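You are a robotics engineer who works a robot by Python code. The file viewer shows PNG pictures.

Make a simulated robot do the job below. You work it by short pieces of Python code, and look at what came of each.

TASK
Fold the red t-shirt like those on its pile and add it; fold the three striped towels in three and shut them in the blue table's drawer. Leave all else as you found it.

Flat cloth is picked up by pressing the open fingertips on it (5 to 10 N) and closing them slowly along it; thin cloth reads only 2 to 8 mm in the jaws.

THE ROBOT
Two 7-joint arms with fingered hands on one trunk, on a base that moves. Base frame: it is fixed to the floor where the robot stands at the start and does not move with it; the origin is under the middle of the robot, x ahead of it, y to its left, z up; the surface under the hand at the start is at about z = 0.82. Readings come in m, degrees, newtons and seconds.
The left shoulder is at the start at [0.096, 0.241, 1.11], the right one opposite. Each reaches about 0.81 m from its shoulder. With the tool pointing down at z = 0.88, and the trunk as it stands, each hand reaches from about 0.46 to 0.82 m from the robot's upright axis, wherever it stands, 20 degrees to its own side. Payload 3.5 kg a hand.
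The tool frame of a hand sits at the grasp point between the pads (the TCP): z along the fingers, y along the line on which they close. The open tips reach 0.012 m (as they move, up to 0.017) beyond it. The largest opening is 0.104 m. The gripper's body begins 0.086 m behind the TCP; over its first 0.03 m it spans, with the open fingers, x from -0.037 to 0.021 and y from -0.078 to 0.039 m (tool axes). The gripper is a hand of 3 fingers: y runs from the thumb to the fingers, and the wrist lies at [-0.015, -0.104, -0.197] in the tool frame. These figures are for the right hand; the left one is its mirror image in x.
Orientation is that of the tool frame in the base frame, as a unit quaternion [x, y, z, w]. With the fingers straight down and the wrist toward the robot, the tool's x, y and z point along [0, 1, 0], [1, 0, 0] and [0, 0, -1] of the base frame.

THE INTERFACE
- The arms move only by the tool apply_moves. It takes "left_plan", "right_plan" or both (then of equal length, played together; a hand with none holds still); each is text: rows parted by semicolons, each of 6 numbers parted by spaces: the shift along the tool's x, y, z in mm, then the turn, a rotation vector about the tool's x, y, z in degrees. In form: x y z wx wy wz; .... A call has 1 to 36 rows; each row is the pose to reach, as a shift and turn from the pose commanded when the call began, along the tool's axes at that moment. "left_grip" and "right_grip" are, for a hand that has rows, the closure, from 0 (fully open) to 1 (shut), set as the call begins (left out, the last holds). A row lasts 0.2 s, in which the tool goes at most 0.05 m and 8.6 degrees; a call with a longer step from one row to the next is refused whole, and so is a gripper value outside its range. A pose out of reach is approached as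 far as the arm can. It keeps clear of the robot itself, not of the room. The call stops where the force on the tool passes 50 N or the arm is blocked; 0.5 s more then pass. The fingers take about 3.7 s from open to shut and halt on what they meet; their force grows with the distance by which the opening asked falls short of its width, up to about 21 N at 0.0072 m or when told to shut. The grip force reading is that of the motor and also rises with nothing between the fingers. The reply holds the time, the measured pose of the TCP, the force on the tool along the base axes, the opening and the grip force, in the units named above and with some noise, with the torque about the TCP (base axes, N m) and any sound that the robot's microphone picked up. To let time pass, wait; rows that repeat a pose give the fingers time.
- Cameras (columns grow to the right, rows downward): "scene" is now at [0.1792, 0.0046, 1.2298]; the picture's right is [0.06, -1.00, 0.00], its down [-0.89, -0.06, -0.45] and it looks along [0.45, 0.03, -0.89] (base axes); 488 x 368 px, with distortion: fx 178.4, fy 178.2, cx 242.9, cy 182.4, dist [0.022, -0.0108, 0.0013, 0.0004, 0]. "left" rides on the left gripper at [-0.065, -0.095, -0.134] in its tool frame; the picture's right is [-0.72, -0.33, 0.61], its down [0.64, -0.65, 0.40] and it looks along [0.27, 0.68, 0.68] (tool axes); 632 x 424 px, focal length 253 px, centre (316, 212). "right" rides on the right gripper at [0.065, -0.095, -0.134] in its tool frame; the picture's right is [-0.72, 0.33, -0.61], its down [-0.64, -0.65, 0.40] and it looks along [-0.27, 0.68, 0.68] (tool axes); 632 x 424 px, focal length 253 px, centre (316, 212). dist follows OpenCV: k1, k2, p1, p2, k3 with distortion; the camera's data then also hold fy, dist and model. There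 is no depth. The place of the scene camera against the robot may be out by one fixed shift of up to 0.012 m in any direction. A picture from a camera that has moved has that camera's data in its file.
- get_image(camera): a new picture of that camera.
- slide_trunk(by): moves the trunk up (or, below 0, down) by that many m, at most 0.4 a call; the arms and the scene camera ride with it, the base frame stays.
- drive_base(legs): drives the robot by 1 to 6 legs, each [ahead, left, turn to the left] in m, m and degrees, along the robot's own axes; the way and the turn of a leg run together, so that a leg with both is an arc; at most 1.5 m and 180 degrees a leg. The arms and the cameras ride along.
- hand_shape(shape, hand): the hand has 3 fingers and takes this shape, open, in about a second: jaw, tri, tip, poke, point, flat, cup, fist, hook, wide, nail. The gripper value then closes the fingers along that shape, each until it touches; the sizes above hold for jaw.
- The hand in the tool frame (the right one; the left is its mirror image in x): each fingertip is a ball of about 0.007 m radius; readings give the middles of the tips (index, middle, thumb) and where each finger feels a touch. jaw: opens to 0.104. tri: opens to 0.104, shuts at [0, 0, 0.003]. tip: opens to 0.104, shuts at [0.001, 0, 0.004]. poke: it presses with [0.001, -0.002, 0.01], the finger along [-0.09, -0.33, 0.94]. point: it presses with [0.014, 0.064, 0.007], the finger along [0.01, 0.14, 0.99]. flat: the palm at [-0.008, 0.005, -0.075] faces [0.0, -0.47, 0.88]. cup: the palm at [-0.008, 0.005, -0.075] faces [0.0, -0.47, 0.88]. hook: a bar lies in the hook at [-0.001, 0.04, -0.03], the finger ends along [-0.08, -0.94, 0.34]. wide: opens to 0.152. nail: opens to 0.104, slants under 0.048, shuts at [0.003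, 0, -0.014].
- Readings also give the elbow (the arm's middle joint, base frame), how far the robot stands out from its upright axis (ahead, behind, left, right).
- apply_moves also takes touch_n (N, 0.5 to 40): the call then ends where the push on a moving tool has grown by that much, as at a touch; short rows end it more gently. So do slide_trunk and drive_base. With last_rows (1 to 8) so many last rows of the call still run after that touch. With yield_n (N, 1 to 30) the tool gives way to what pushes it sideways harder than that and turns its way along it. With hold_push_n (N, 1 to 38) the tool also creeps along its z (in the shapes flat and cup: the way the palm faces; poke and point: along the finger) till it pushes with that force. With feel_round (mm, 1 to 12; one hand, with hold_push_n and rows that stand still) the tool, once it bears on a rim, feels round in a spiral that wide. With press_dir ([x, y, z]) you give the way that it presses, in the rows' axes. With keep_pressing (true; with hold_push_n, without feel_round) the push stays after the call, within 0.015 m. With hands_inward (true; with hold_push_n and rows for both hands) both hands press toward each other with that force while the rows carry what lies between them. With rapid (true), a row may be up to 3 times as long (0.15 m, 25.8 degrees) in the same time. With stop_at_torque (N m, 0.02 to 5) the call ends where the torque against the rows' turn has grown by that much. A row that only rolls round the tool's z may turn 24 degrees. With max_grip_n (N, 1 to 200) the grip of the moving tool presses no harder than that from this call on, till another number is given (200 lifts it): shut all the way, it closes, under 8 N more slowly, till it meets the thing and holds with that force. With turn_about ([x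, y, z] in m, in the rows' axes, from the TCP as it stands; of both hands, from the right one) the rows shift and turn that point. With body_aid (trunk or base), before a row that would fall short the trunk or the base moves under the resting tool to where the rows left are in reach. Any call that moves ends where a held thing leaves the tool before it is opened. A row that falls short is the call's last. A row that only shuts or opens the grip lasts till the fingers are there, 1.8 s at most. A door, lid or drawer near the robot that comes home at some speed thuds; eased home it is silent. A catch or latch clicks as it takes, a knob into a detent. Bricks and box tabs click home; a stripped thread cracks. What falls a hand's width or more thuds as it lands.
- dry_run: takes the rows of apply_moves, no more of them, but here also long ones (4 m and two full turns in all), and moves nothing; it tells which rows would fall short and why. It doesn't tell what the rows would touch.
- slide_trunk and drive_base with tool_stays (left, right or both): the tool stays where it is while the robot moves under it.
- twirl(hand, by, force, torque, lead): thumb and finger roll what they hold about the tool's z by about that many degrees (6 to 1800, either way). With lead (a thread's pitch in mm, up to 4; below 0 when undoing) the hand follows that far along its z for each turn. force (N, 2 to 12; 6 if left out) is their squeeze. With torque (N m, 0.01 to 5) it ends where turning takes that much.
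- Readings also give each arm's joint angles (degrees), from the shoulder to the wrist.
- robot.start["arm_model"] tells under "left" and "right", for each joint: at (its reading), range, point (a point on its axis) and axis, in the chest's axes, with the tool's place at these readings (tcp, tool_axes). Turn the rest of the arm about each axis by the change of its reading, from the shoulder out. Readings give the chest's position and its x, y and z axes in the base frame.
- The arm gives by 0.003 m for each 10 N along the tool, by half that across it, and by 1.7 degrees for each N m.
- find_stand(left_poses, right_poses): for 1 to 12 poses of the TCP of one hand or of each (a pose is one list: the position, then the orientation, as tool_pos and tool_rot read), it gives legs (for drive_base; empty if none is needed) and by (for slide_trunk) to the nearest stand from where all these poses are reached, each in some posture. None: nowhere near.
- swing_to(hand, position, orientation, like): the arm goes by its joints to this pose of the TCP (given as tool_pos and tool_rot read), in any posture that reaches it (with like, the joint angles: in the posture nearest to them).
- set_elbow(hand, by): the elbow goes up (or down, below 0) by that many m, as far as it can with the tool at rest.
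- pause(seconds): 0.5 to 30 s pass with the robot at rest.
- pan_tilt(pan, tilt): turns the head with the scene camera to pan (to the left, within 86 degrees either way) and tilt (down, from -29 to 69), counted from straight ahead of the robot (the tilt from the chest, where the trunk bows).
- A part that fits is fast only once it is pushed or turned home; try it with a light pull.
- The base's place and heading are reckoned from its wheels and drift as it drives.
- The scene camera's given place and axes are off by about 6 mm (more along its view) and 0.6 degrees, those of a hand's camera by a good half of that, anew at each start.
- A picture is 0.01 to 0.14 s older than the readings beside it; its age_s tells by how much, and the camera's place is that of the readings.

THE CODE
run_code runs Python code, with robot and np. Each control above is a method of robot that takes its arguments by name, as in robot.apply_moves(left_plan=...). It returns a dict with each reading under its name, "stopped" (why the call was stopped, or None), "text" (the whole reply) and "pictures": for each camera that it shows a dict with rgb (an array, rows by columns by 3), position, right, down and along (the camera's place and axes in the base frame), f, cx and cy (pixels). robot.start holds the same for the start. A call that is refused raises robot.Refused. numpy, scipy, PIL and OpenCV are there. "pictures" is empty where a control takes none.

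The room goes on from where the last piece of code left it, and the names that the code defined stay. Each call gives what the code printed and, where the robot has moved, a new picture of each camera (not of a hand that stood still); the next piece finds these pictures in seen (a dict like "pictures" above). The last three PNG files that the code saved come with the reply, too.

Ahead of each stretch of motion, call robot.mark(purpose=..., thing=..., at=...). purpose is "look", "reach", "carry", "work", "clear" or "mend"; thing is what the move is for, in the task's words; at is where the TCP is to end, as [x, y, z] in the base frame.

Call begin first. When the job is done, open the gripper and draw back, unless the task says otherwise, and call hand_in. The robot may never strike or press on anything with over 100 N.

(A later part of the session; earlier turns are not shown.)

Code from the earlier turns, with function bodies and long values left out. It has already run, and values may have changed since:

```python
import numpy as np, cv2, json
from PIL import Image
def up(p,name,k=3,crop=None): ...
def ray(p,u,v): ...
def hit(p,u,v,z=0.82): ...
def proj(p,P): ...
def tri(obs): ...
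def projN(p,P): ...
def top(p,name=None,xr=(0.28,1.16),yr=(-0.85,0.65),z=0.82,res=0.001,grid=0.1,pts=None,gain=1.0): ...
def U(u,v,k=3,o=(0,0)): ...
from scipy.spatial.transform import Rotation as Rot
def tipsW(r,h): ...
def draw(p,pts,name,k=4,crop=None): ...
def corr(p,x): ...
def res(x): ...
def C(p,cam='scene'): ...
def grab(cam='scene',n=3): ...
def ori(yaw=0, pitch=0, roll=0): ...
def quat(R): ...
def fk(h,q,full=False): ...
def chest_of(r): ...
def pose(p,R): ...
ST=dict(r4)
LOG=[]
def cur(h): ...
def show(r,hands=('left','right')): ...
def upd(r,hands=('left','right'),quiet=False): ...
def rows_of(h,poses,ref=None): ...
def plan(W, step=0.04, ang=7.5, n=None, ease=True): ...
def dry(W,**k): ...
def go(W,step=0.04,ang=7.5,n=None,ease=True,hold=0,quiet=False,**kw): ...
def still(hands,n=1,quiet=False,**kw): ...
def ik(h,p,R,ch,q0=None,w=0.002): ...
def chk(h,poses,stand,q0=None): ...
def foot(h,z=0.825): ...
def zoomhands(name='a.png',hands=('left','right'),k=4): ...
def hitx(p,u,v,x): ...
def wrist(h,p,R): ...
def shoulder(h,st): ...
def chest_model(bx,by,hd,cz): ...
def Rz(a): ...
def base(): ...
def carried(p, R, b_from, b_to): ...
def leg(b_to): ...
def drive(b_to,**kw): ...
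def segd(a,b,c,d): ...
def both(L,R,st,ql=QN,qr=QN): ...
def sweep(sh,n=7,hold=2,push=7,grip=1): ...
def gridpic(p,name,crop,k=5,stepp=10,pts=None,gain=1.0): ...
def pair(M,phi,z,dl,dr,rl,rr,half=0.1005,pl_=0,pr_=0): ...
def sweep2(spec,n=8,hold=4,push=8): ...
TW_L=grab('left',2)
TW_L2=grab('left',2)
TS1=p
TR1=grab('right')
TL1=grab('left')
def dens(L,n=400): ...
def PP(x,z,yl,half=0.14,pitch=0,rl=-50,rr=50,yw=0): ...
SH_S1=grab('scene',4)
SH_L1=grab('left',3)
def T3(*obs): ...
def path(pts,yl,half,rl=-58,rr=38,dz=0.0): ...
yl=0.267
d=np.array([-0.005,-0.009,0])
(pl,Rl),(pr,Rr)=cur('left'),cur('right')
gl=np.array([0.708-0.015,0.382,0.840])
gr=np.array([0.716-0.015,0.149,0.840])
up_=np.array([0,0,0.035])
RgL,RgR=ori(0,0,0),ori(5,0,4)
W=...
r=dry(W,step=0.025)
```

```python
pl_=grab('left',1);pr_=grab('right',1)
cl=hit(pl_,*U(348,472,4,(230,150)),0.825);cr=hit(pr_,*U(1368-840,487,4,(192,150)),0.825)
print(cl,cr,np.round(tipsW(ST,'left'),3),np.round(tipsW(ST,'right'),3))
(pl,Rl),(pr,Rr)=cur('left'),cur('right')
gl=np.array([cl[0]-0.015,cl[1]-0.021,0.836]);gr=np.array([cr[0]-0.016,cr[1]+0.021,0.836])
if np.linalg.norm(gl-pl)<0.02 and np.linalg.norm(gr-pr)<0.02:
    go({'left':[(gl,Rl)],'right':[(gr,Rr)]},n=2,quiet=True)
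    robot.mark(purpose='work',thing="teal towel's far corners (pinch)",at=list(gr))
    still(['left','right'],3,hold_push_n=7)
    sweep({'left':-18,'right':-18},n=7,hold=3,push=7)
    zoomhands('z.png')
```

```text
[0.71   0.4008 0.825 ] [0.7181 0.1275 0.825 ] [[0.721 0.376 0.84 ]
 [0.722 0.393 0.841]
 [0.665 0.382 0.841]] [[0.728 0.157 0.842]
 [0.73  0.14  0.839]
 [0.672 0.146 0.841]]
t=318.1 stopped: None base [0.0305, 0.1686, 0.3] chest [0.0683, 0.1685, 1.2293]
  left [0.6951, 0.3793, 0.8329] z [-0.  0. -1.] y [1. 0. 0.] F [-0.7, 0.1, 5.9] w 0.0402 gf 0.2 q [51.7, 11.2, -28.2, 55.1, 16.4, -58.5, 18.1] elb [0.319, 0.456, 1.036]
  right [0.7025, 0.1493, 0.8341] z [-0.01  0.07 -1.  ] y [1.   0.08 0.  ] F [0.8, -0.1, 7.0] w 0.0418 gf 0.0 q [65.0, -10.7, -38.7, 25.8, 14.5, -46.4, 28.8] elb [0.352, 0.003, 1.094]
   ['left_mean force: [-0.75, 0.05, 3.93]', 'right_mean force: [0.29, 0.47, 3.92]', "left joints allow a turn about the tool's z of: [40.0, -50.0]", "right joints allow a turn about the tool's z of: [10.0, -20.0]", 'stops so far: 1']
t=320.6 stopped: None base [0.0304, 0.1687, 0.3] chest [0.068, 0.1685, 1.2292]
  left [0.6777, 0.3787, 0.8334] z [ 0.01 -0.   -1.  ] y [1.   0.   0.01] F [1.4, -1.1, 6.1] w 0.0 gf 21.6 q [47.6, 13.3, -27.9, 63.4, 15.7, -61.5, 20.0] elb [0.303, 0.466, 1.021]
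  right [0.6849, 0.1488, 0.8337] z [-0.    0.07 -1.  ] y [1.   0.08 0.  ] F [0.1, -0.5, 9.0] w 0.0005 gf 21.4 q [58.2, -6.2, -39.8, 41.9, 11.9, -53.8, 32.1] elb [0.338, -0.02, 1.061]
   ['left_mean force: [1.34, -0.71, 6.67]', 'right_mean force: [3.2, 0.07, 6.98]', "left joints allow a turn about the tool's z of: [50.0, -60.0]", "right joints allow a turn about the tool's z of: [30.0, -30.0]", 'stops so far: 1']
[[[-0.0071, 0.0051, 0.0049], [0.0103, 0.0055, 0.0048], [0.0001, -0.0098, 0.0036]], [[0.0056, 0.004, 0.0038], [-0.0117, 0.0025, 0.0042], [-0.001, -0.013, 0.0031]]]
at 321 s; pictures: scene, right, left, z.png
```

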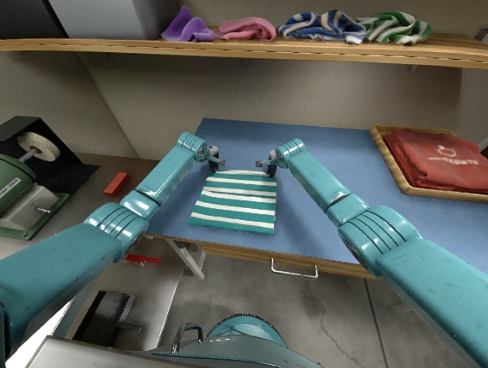

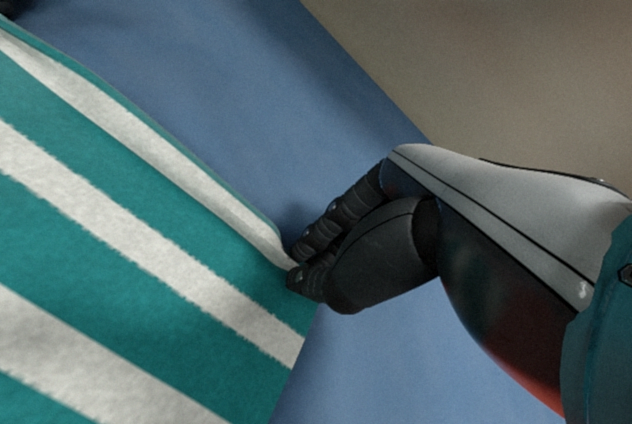

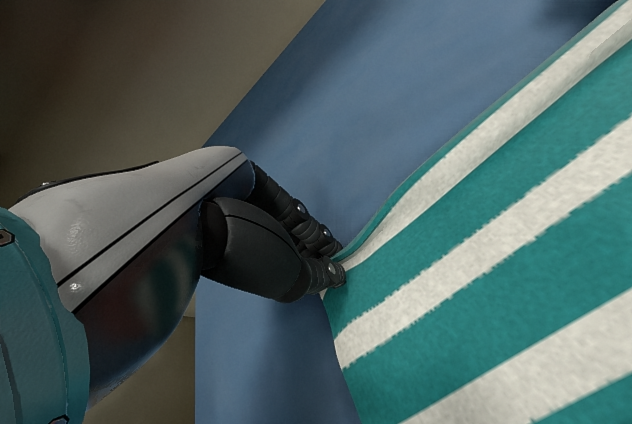

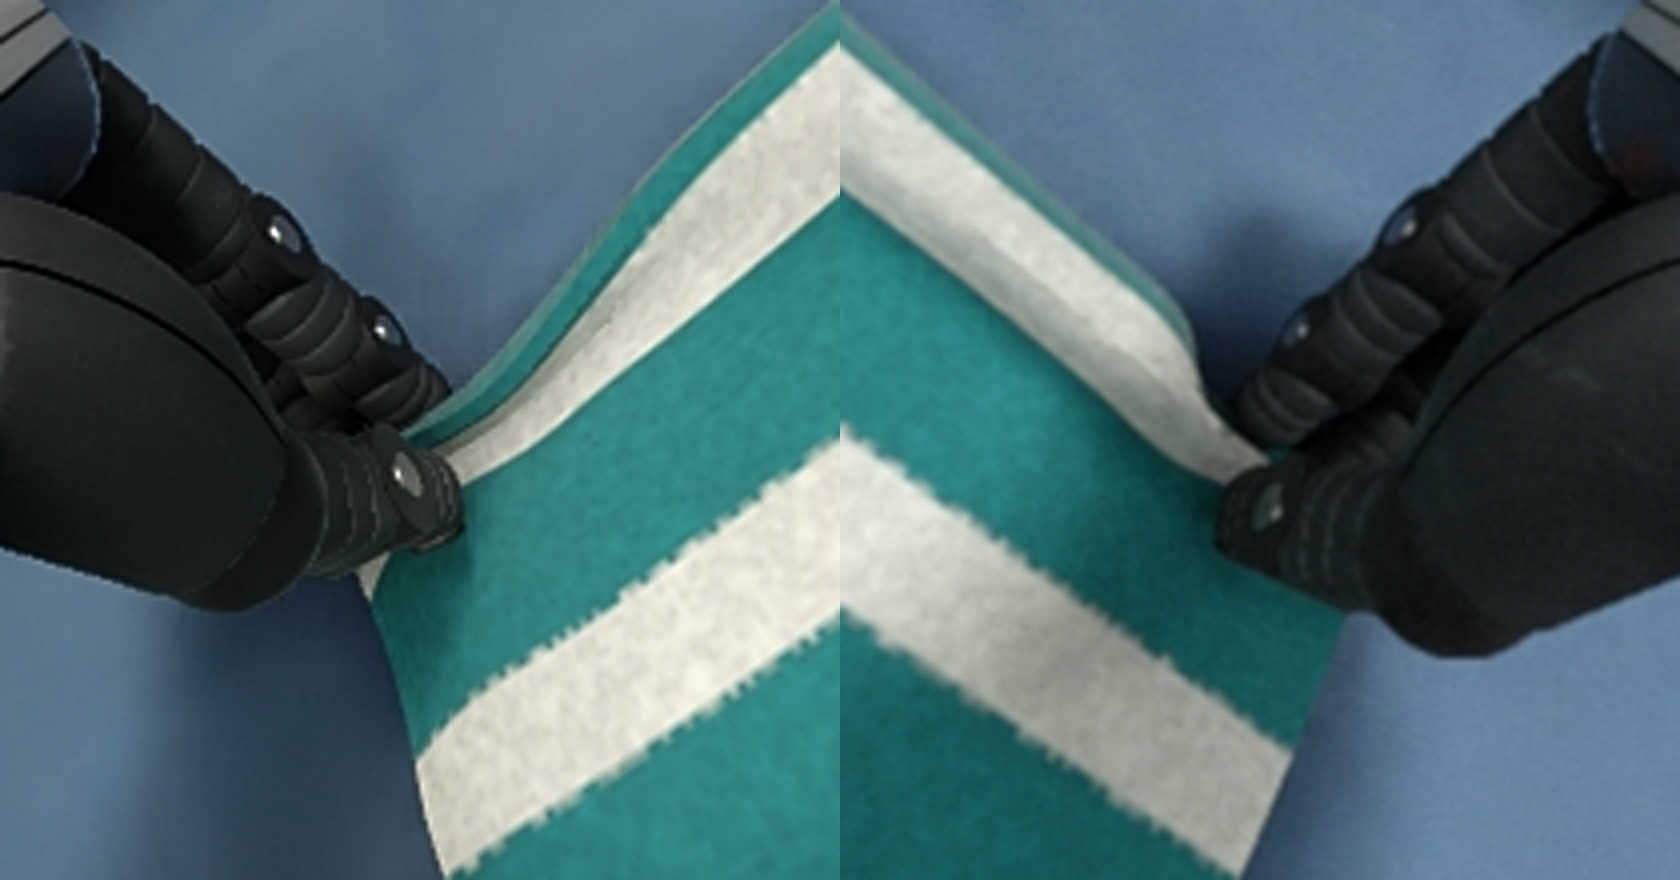

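```python
arc=[(0.655,0.885,3),(0.60,0.918,10),(0.54,0.905,17),(0.502,0.876,22),(0.48,0.853,25)]
def foldW(arc,yL,yR,dxl=0.004,yawR=5,rollR=4):
    W={'left':[],'right':[]};n=len(arc);pl,pr=cur('left')[0],cur('right')[0]
    for i,(x,z,pt) in enumerate(arc):
        f=(i+1)/n
        W['left'].append((np.array([x+dxl*(2*f-1),pl[1]+(yL-pl[1])*f,z]),ori(0,pt,0)));W['right'].append((np.array([x-dxl*(2*f-1),pr[1]+(yR-pr[1])*f,z]),ori(yawR*(1-f),pt,rollR*(1-f))))
    return W
W=foldW(arc,0.384,0.151)
for cz in (1.229,1.265):
    ql,qr=ST['left_joint angles'],ST['right_joint angles']
    for l,r_ in zip(W['left'],W['right']): ql,qr=both(l,r_,(0.0305,0.1686,0.3,cz),ql,qr)
# how the arm's own choice compared with this IK on the last two stretches
for a,b in zip(LOG[-16:],LOG[-15:]):
    if np.linalg.norm(np.array(a['left_tool_pos'])-b['left_tool_pos'])>0.08 and a['robot x, y, heading'][1]-b['robot x, y, heading'][1]<0.01:
        q,e,pts=ik('left',b['left_tool_pos'],Rot.from_quat(b['left_tool_rot']).as_matrix(),(np.array(b['chest position']),np.array(b['chest axes']).T),a['left_joint angles']);print(np.round(pts[3],3),b['left_elbow'])
```

```text
(0.0305, 0.1686, 0.3, 1.229) L 0.0 [ 43  18 -26  84  15 -73  24] [0.28 0.49 1.01] R 0.0 [ 52   0 -41  69   7 -70  37] [ 0.32 -0.05  1.03] gap 0.231
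(0.0305, 0.1686, 0.3, 1.229) L 0.0 [ 32  23 -24 107  11 -77  28] [0.24 0.52 0.98] R 0.0 [ 43   4 -43  94  -2 -81  43] [ 0.29 -0.07  0.99] gap 0.231
(0.0305, 0.1686, 0.3, 1.229) L 0.0 [ 16  27 -22 122   2 -71  33] [0.16 0.54 0.96] R 0.0 [ 32   8 -50 109 -16 -82  50] [ 0.24 -0.09  0.96] gap 0.232
(0.0305, 0.1686, 0.3, 1.229) L 0.0 [  3  28 -22 125  -8 -60  38] [0.1  0.54 0.95] R 0.0 [ 24  11 -56 112 -29 -79  57] [ 0.2  -0.1   0.94] gap 0.232
(0.0305, 0.1686, 0.3, 1.229) L 0.0 [ -4  27 -21 125 -16 -51  41] [0.06 0.54 0.95] R 0.0 [ 19  12 -60 111 -38 -77  63] [ 0.17 -0.11  0.94] gap 0.233
(0.0305, 0.1686, 0.3, 1.265) L 0.0 [ 41  17 -27  77  14 -66  23] [0.28 0.48 1.04] R 0.0 [ 50  -2 -41  61   6 -63  38] [ 0.31 -0.04  1.06] gap 0.231
(0.0305, 0.1686, 0.3, 1.265) L 0.0 [ 29  22 -25 101   9 -70  28] [0.22 0.51 1.01] R 0.0 [ 39   4 -44  89  -4 -74  44] [ 0.27 -0.07  1.02] gap 0.231
(0.0305, 0.1686, 0.3, 1.265) L 0.0 [ 13  25 -23 115  -1 -64  34] [0.15 0.53 0.99] R 0.0 [ 28   8 -49 103 -18 -74  51] [ 0.22 -0.09  0.99] gap 0.232
(0.0305, 0.1686, 0.3, 1.265) L 0.0 [  1  25 -22 118 -11 -52  38] [0.09 0.53 0.98] R 0.0 [ 20  10 -55 105 -31 -71  59] [ 0.18 -0.1   0.97] gap 0.232
(0.0305, 0.1686, 0.3, 1.265) L 0.0 [ -6  23 -20 117 -19 -44  41] [0.05 0.52 0.98] R 0.0 [ 15  11 -58 104 -41 -69  66] [ 0.15 -0.1   0.97] gap 0.233
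[0.126 0.838 1.191] [0.095, 0.773, 1.058]
[0.357 0.671 1.213] [0.353, 0.68, 1.217]
[0.125 0.704 1.205] [0.085, 0.645, 1.068]
[0.231 0.558 1.041] [0.232, 0.565, 1.048]
[0.324 0.484 1.094] [0.324, 0.484, 1.094]
at 321 s; pictures: none, as the robot has not moved
```

```python
robot.mark(purpose='work',thing='teal striped towel (fold the last third)',at=[0.476,0.151,0.853])
(pl,Rl),(pr,Rr)=cur('left'),cur('right')
go({'left':[(np.array([0.64,pl[1],0.868]),ori(0,4,0))],'right':[(np.array([0.647,pr[1],0.868]),ori(4,4,3))]},step=0.018,quiet=True)
upd(robot.slide_trunk(by=0.04),quiet=True)
W=foldW([(0.595,0.92,11),(0.54,0.905,17),(0.502,0.876,22),(0.48,0.853,25)],0.384,0.151,yawR=4,rollR=3)
r=dry(W,step=0.02)
if 'every row is in reach' in r['text']:
    go(W,step=0.02)
    b1=grab('scene',3);top(b1,'t.png',xr=(0.3,0.75),yr=(0.0,0.55),res=0.0005,gain=1.1,grid=0.05,z=0.832);zoomhands('z.png')
```

```text
11 rows; every row is in reach
left fingertips at the last pose, as now bent (base frame): [[0.491, 0.377, 0.851], [0.492, 0.394, 0.852], [0.477, 0.384, 0.846]]
right fingertips at the last pose, as now bent (base frame): [[0.48, 0.159, 0.851], [0.48, 0.142, 0.85], [0.465, 0.152, 0.845]]
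t=325.6 stopped: None base [0.0305, 0.1687, 0.3] chest [0.0598, 0.1686, 1.2689]
  left [0.4839, 0.3835, 0.8536] z [ 0.42 -0.   -0.91] y [ 0.91 -0.    0.42] F [0.0, -1.0, 1.0] w 0.0 gf 21.1 q [-8.1, 16.6, -14.5, 115.2, -14.3, -40.9, 30.6] elb [0.041, 0.488, 0.977]
  right [0.4757, 0.1518, 0.8542] z [ 0.42  0.   -0.91] y [ 0.91 -0.    0.42] F [-0.2, 1.6, 0.9] w 0.0 gf 21.0 q [16.0, 10.6, -58.7, 102.0, -40.2, -69.1, 67.6] elb [0.154, -0.103, 0.975]
   ["left joints allow a turn about the tool's z of: [300.0, -20.0]", "right joints allow a turn about the tool's z of: [30.0, -300.0]", 'stops so far: 1']
at 326 s; pictures: scene, right, left, t.png, z.png
```

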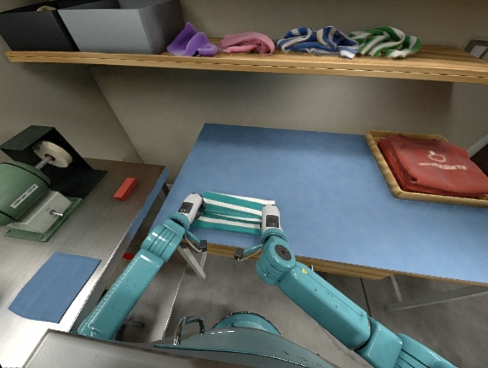

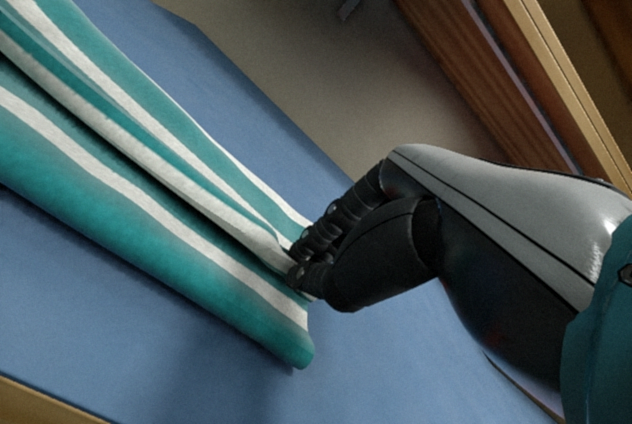

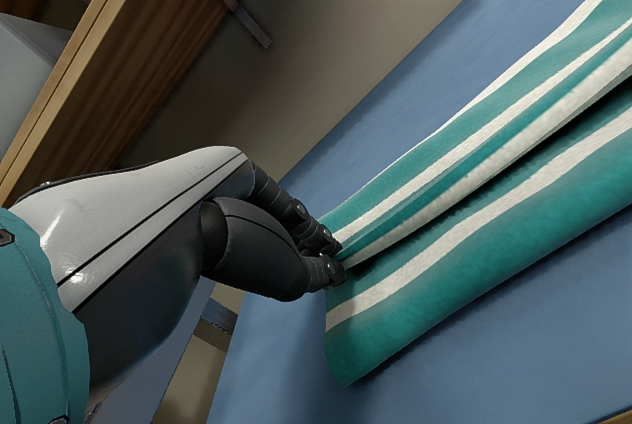

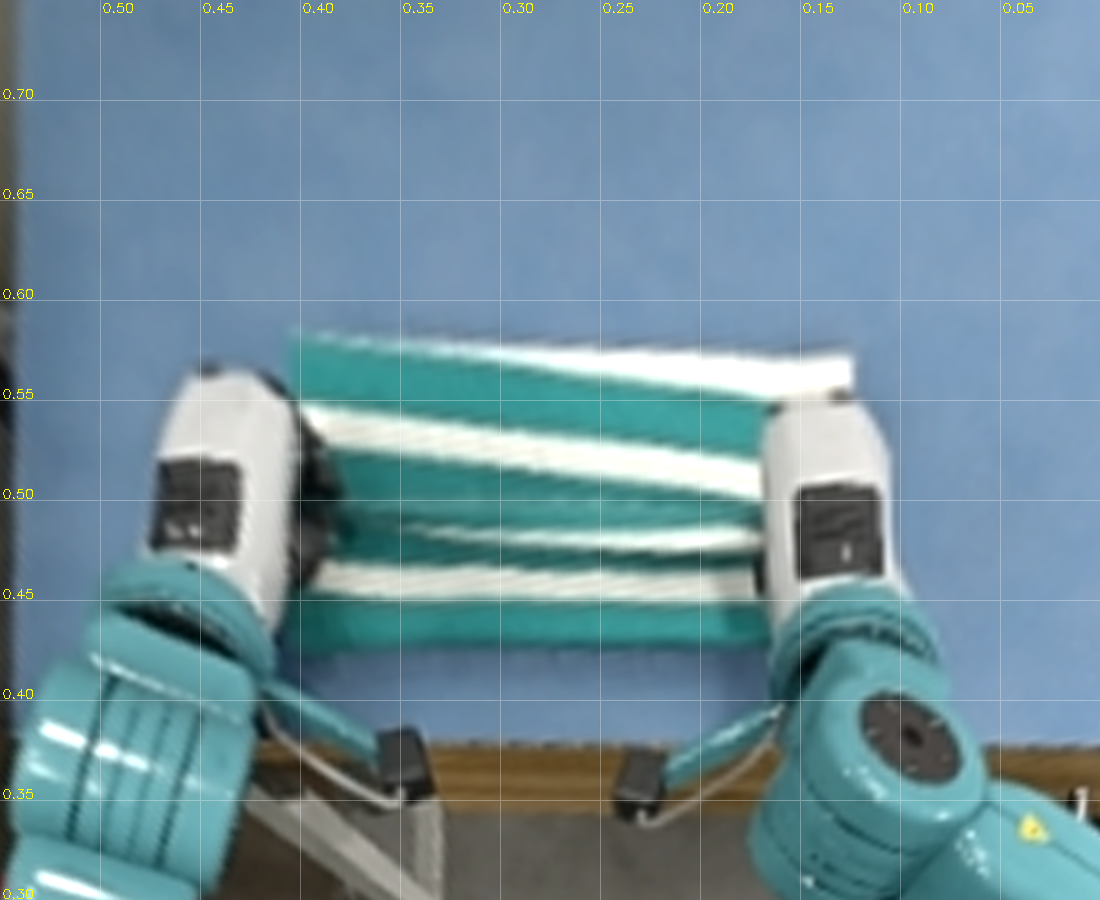

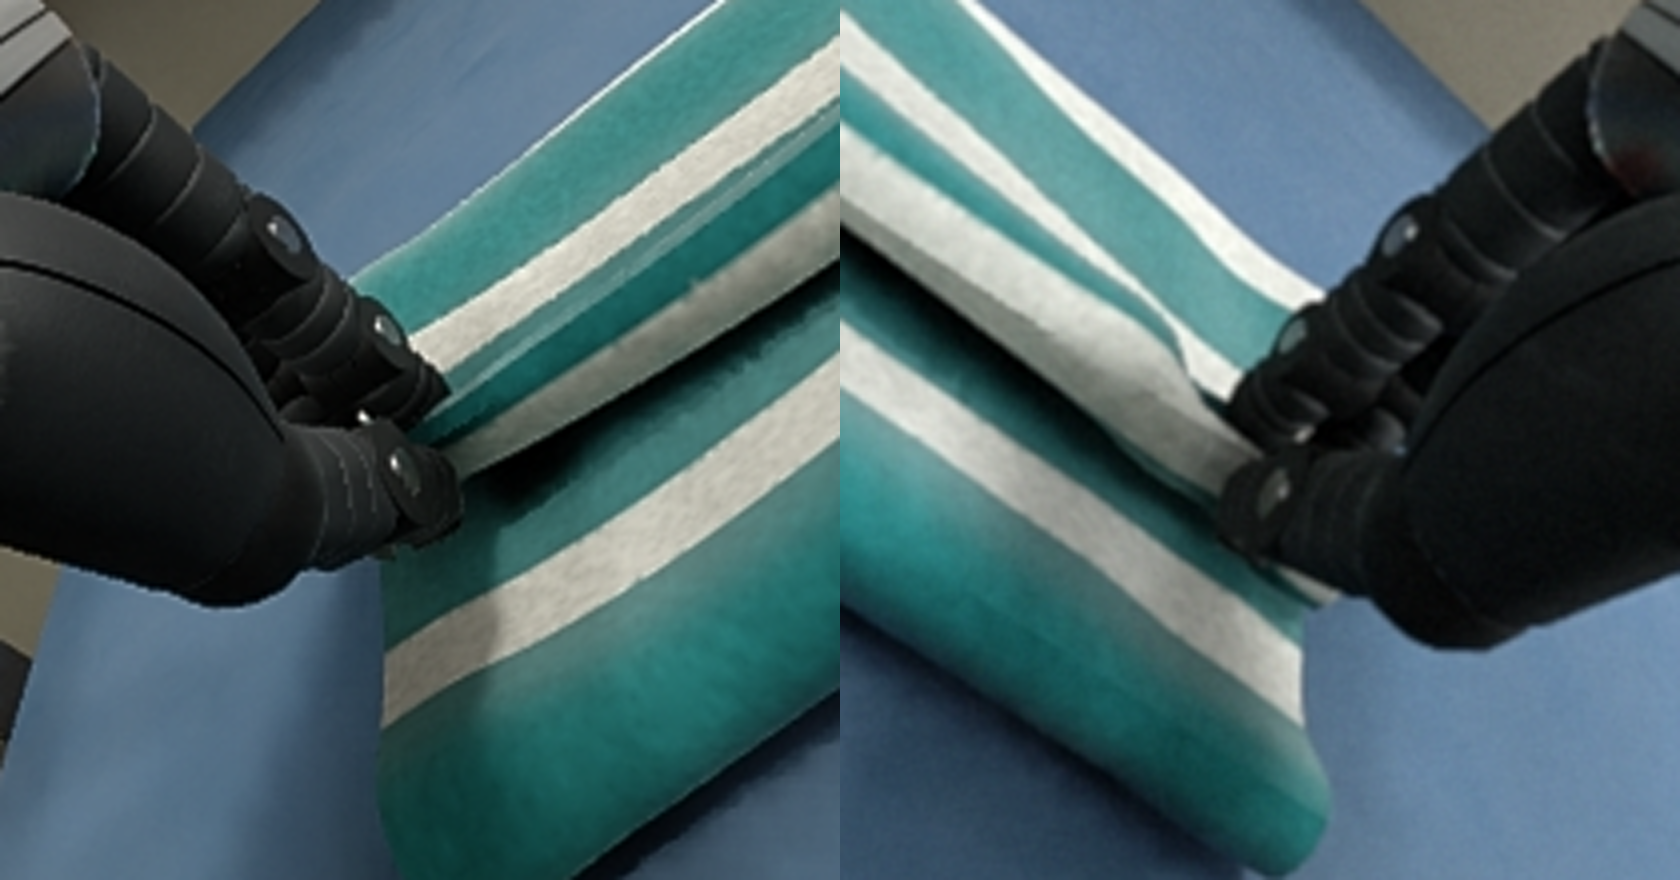

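```python
(pl,Rl),(pr,Rr)=cur('left'),cur('right')
go({'left':[(pl+[-0.010,0,0.001],Rl)],'right':[(pr+[0.0,0,0.001],Rr)]},n=2,quiet=True)
robot.mark(purpose='clear',thing='teal striped towel',at=[0.43,0.15,0.92])
still(['left','right'],1,left_grip=0.78,right_grip=0.78,quiet=True)
W={'left':[(np.array([0.45,pl[1],0.858]),ori(0,12,0)),(np.array([0.425,pl[1],0.866]),ori(0,4,0)),(np.array([0.43,pl[1],0.93]),ori(0,4,0))],
   'right':[(np.array([0.45,pr[1],0.858]),ori(0,12,0)),(np.array([0.425,pr[1],0.866]),ori(0,4,0)),(np.array([0.43,pr[1],0.93]),ori(0,4,0))]}
r=dry(W,step=0.022)
if 'every row is in reach' in r['text']:
    go(W,step=0.022)
b1=grab('scene',3);top(b1,'t.png',xr=(0.3,0.75),yr=(0.0,0.55),res=0.0005,gain=1.1,grid=0.05,z=0.834)
```

```text
7 rows; every row is in reach
left fingertips at the last pose, as now bent (base frame): [[0.449, 0.377, 0.927], [0.449, 0.394, 0.927], [0.41, 0.383, 0.925]]
right fingertips at the last pose, as now bent (base frame): [[0.45, 0.158, 0.928], [0.45, 0.141, 0.928], [0.411, 0.152, 0.926]]
t=329.3 stopped: None base [0.0305, 0.1686, 0.3] chest [0.0596, 0.1686, 1.2689]
  left [0.4296, 0.3837, 0.9295] z [ 0.07 -0.   -1.  ] y [1.   0.01 0.07] F [-0.5, -0.4, 0.3] w 0.024 gf 0.0 q [2.3, 21.0, -14.3, 135.0, 4.6, -87.6, 24.8] elb [0.094, 0.511, 0.982]
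  right [0.4301, 0.1515, 0.9305] z [ 0.07 -0.   -1.  ] y [1.   0.   0.07] F [0.5, 1.0, -0.7] w 0.0224 gf 0.1 q [21.4, 4.3, -51.0, 119.0, -16.5, -99.6, 46.4] elb [0.185, -0.072, 0.983]
   ["left joints allow a turn about the tool's z of: [250.0, -60.0]", "right joints allow a turn about the tool's z of: [20.0, -250.0]", 'stops so far: 1']
at 329 s; pictures: scene, right, left, t.png
```

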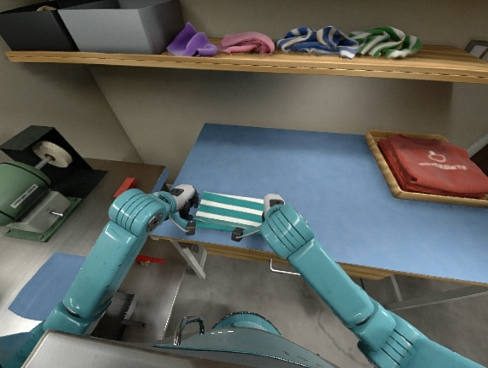

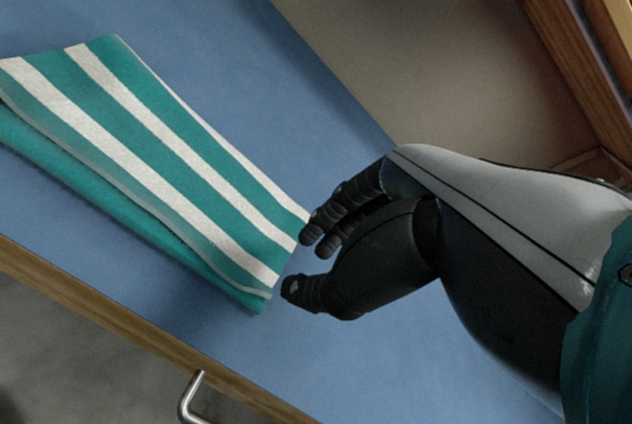

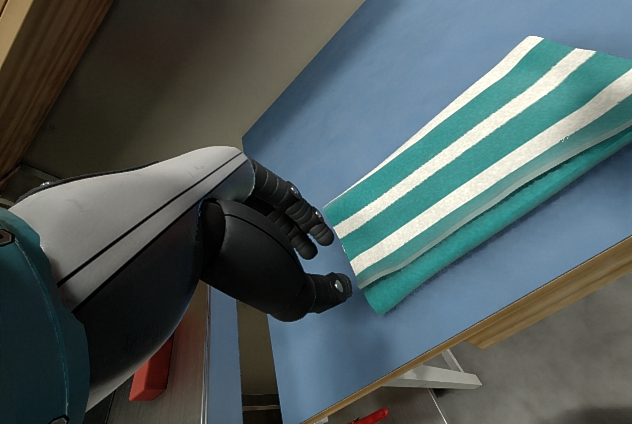

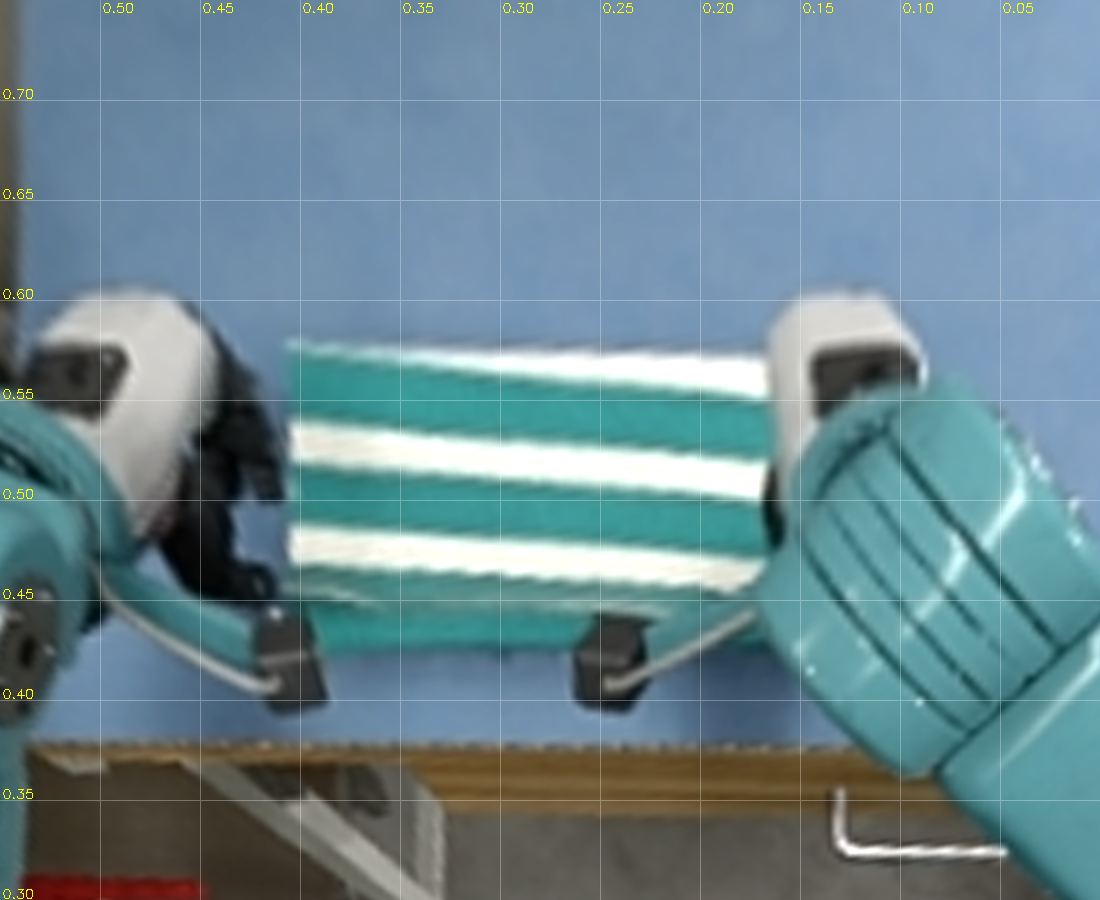

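```python
TEAL=b1;tl=grab('left',2);tr=grab('right',2)
for nm,(a,b) in {'w1 L near':((351,262),(0,58)),'w2 L':((333,226),(65,47))}.items(): pass
print(tri([(tl,541,37),(tr,312,216)]))
print(tri([(tl,333,226),(tr,65,47)]),tri([(tl,340,239),(tr,83,42)]),tri([(tl,594,51),(tr,292,253)]))
def crop3(p,c,k,gain=1.3): return gridpic(p,None,c,k=k,gain=gain,stepp=10)
SH_S2=grab('scene',6)
Image.fromarray(crop3(SH_S1,(315,150,475,210),9)).save('a.png')
Image.fromarray(crop3(SH_L1,(325,190,450,245),11)).save('b.png')
Image.fromarray(crop3(SH_S2,(265,10,435,70),8)).save('c.png')
```

```text
(array([0.54  , 0.1348, 0.8598]), [array([-2.6, -3.8]), array([-2.6,  2.4])])
(array([0.5083, 0.3896, 0.8632]), [array([4.2, 3.9]), array([ 4.6, -6.2])]) (array([0.5198, 0.3973, 0.8482]), [array([-3.6, -6.6]), array([-9.4,  4.8])]) (array([0.4971, 0.1297, 0.8441]), [array([0.5, 0.4]), array([ 0.3, -0.4])])
at 329 s; pictures: a.png, b.png, c.png
```

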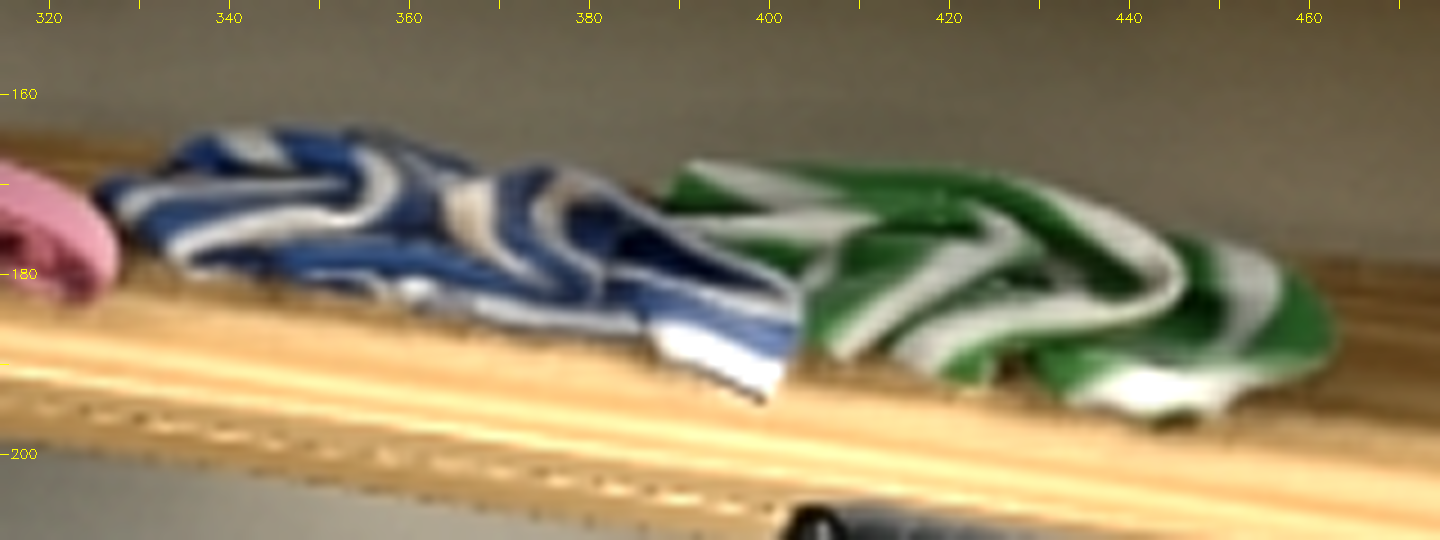

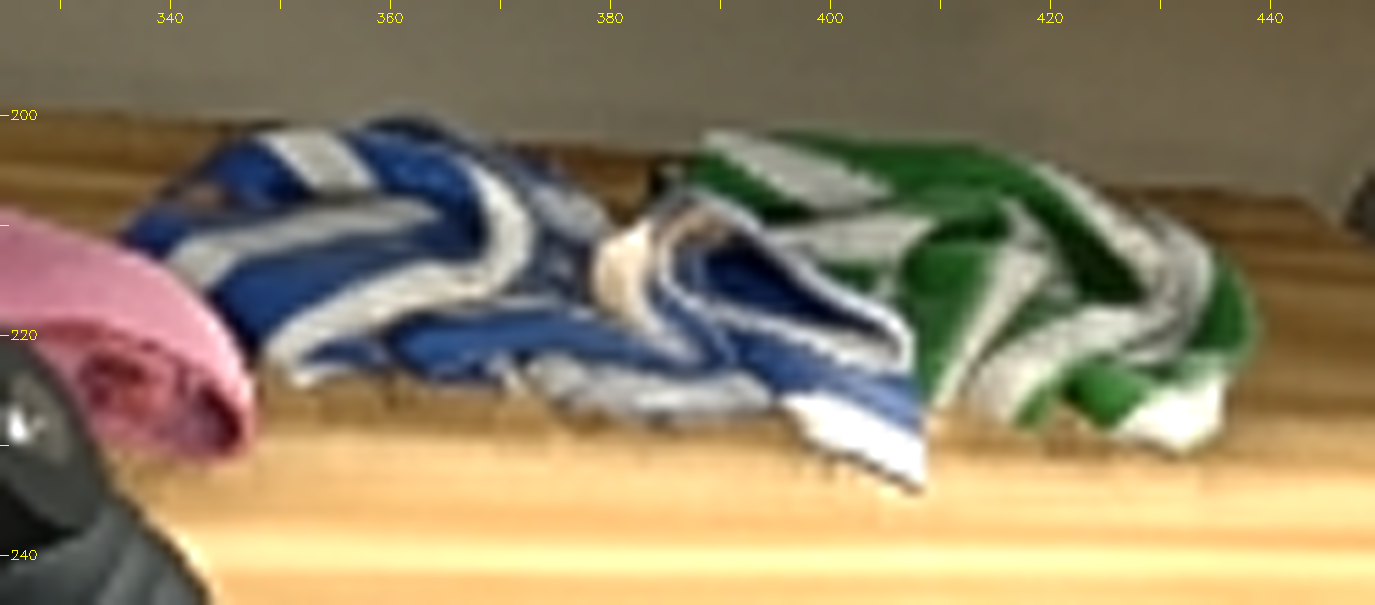

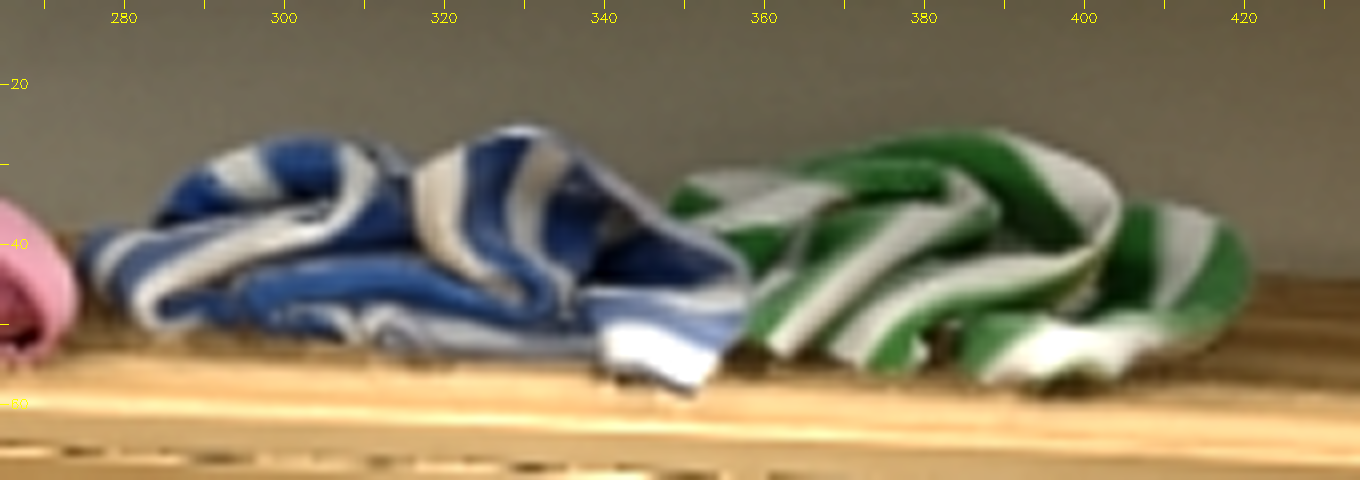

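```python
def T(*obs):
    X,e=tri([(p,*U(u,v,k,o)) for p,u,v,k,o in obs]);return np.round(X,3),np.round(np.abs(e).max(),1)
A=lambda u,v:(SH_S1,u,v,9,(315,150));B_=lambda u,v:(SH_L1,u,v,11,(325,190));Cc=lambda u,v:(SH_S2,u,v,8,(265,10))
bt=T(A(765,400),B_(922,486),Cc(692,389));print('blue tip',bt)
print('white end',T(A(787,362),B_(922,445),Cc(722,355)))
print('white2',T(A(802,300),B_(912,350),Cc(748,290)))
print('border left',T(A(650,320),B_(780,402),Cc(603,325)))
print('apex',T(A(570,170),B_(690,195),Cc(528,130)))
ims=[]
for p in (TW_L,TW_L2,TL1,TR1,TS1):
    u,v=proj(p,[0.92,-0.13,1.24]);print(round(u),round(v))
up(TW_L,'a.png',2);up(TW_L2,'b.png',2);up(TL1,'c.png',2)
```

```text
blue tip (array([ 0.892, -0.061,  1.212]), np.float64(0.4))
white end (array([ 0.91 , -0.073,  1.22 ]), np.float64(0.5))
white2 (array([ 0.941, -0.085,  1.235]), np.float64(0.4))
border left (array([ 0.933, -0.03 ,  1.221]), np.float64(0.8))
apex (array([0.965, 0.012, 1.278]), np.float64(1.6))
319 81
241 17
294 236
101 18
211 179
at 329 s; pictures: a.png, b.png, c.png
```

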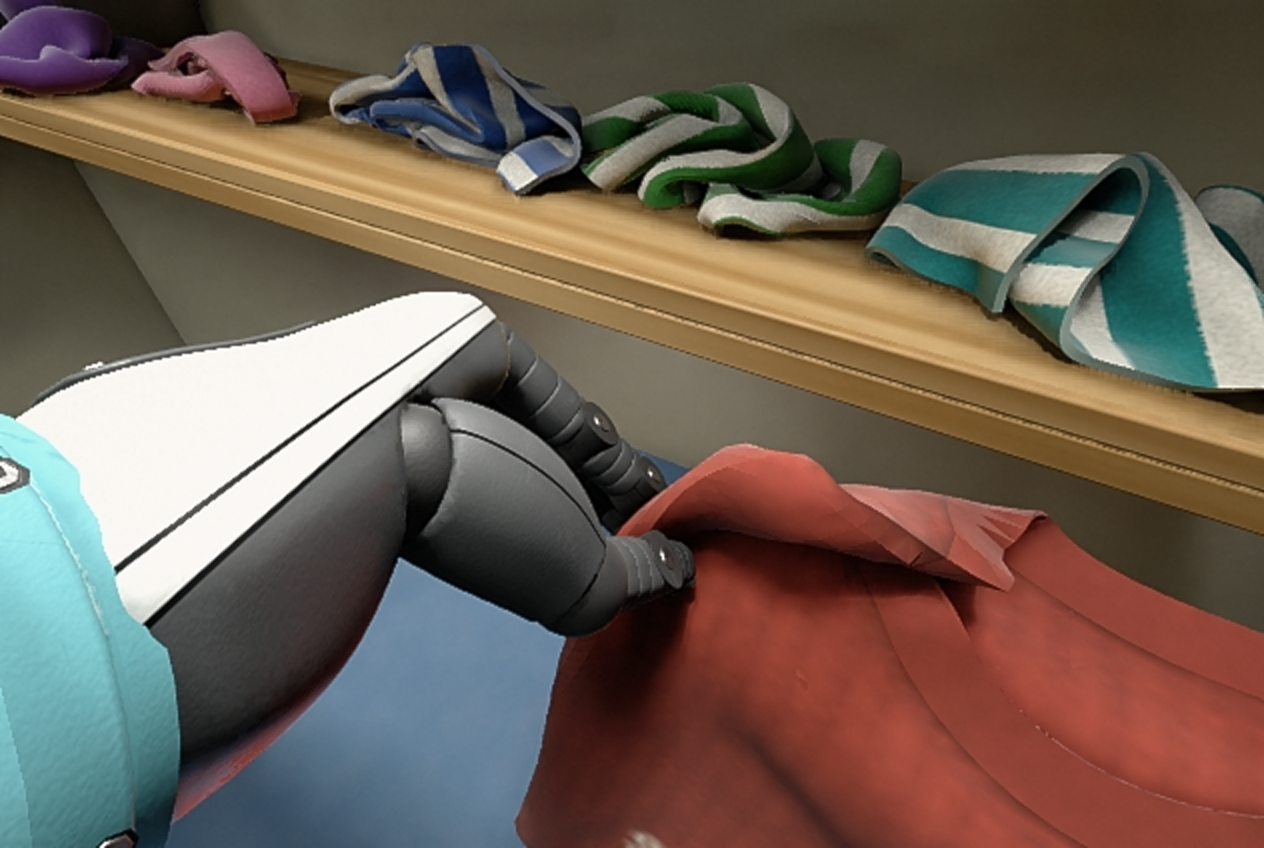

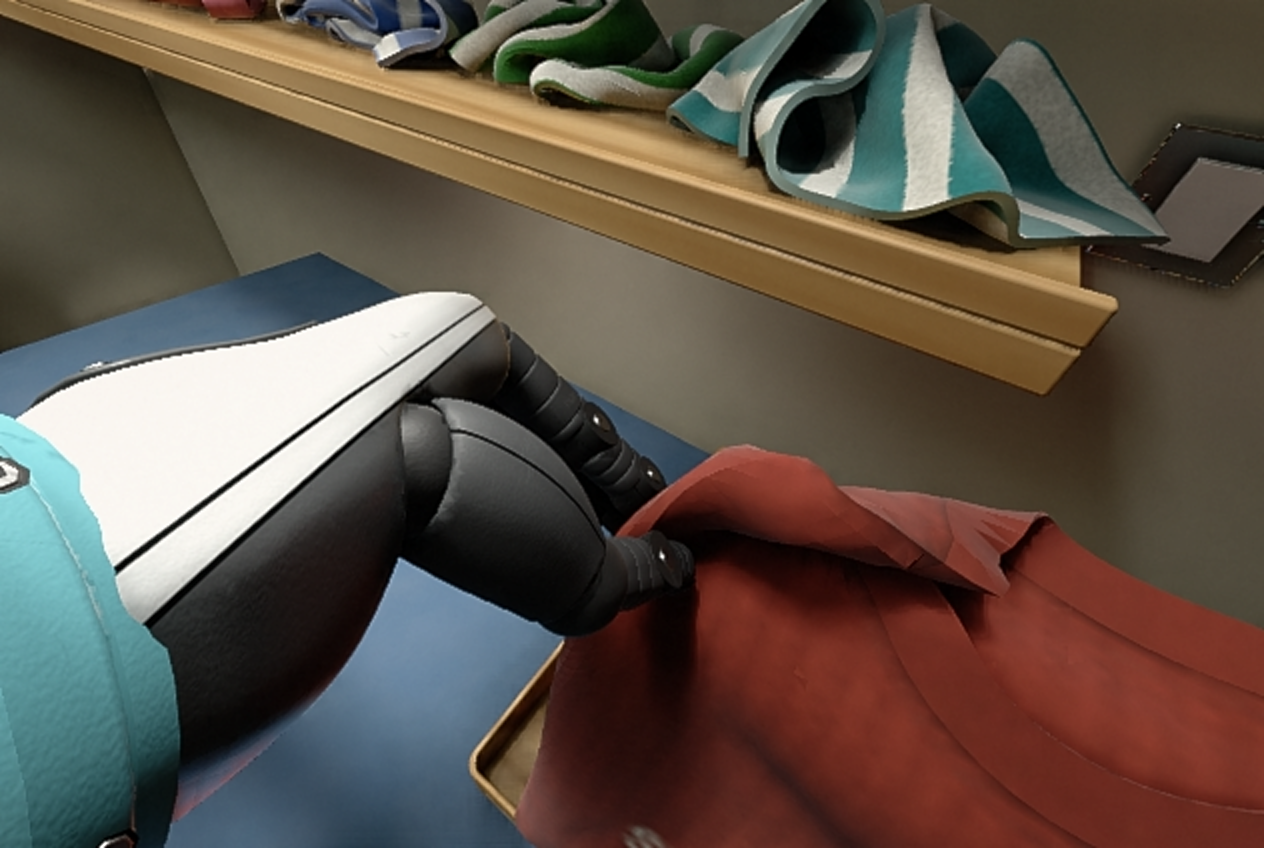

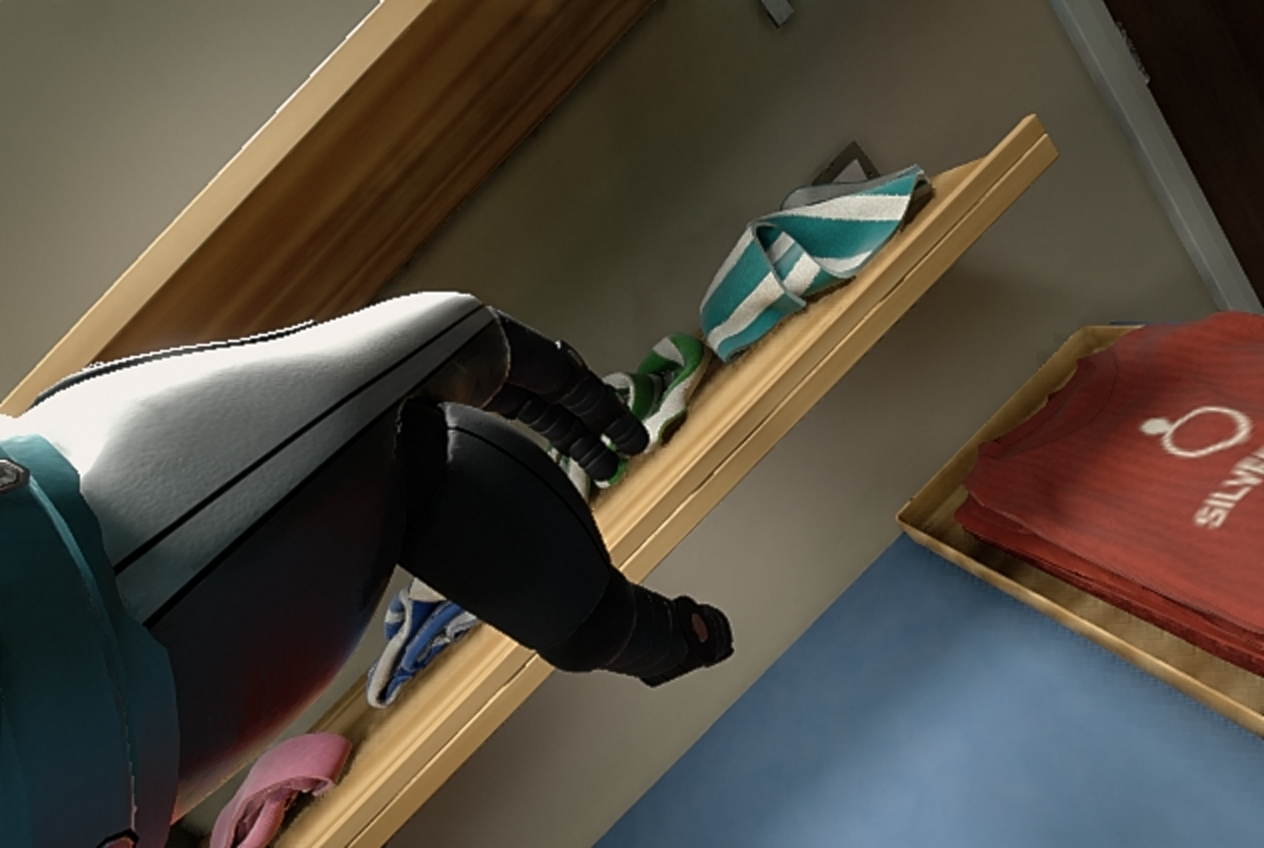

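```python
robot.mark(purpose='reach',thing='blue striped towel',at=[0.88,-0.06,1.285])
drive([0.195,0.07,0])
Rg=ori(5,18,0)
W={'right':[(np.array([0.65,0.0,1.12]),ori(3,12,0)),(np.array([0.70,-0.03,1.27]),ori(5,22,0)),(np.array([0.79,-0.05,1.305]),ori(5,22,0)),(np.array([0.875,-0.06,1.28]),Rg)],
   'left':[(np.array([0.60,0.30,1.0]),ori(0,10,-5)),(np.array([0.62,0.30,1.06]),ori(0,15,-10)),(np.array([0.63,0.30,1.09]),ori(0,18,-15)),(np.array([0.64,0.30,1.11]),ori(0,20,-20))]}
r=dry(W)
if 'every row is in reach' in r['text']:
    go(W,right_grip=0.58,left_grip=0.6)
    upd(robot.pan_tilt(pan=-5,tilt=28),quiet=True)
    g1=grab('right',3);g0=grab('scene',3);up(g1,'r.png',2)
```

```text
t=331.1 stopped: None base [0.1921, 0.0753, -0.4] chest [0.2226, 0.0711, 1.2689]
  left [0.5938, 0.283, 0.9294] z [ 0.07 -0.   -1.  ] y [1.   0.   0.07] F [-0.5, -0.3, 0.7] w 0.024 gf 0.1 q [2.3, 21.0, -14.4, 135.0, 4.5, -87.7, 24.9] elb [0.259, 0.413, 0.982]
  right [0.5931, 0.0521, 0.9302] z [ 0.07 -0.   -1.  ] y [ 1.   -0.    0.07] F [-0.5, -0.2, 0.1] w 0.0224 gf 0.1 q [21.5, 4.2, -51.1, 118.8, -16.5, -99.6, 46.4] elb [0.346, -0.17, 0.983]
   ['stops so far: 1']
15 rows; every row is in reach
left fingertips at the last pose, as now bent (base frame): [[0.658, 0.293, 1.115], [0.66, 0.309, 1.11], [0.622, 0.299, 1.101]]
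right fingertips at the last pose, as now bent (base frame): [[0.893, -0.052, 1.282], [0.895, -0.069, 1.282], [0.857, -0.061, 1.271]]
t=336.0 stopped: None base [0.1926, 0.075, -0.4] chest [0.2226, 0.0709, 1.2692]
  right [0.8753, -0.0605, 1.2807] z [ 0.3   0.03 -0.95] y [0.95 0.08 0.3 ] F [-0.6, 0.6, 0.3] w 0.0421 gf 0.0 q [104.6, 22.4, -72.3, 68.9, 55.2, -71.1, 41.3] elb [0.525, -0.26, 1.326]
  left [0.64, 0.2999, 1.11] z [ 0.32 -0.34 -0.88] y [ 0.94 -0.    0.34] F [-0.5, -0.8, 2.2] w 0.0416 gf 0.0 q [19.3, 22.2, 8.8, 141.0, 37.5, -93.0, 25.4] elb [0.341, 0.429, 1.006]
   ["left joints allow a turn about the tool's z of: [230.0, -30.0]", "right joints allow a turn about the tool's z of: [70.0, -60.0]", 'stops so far: 1']
at 337 s; pictures: scene, right, left, r.png
```

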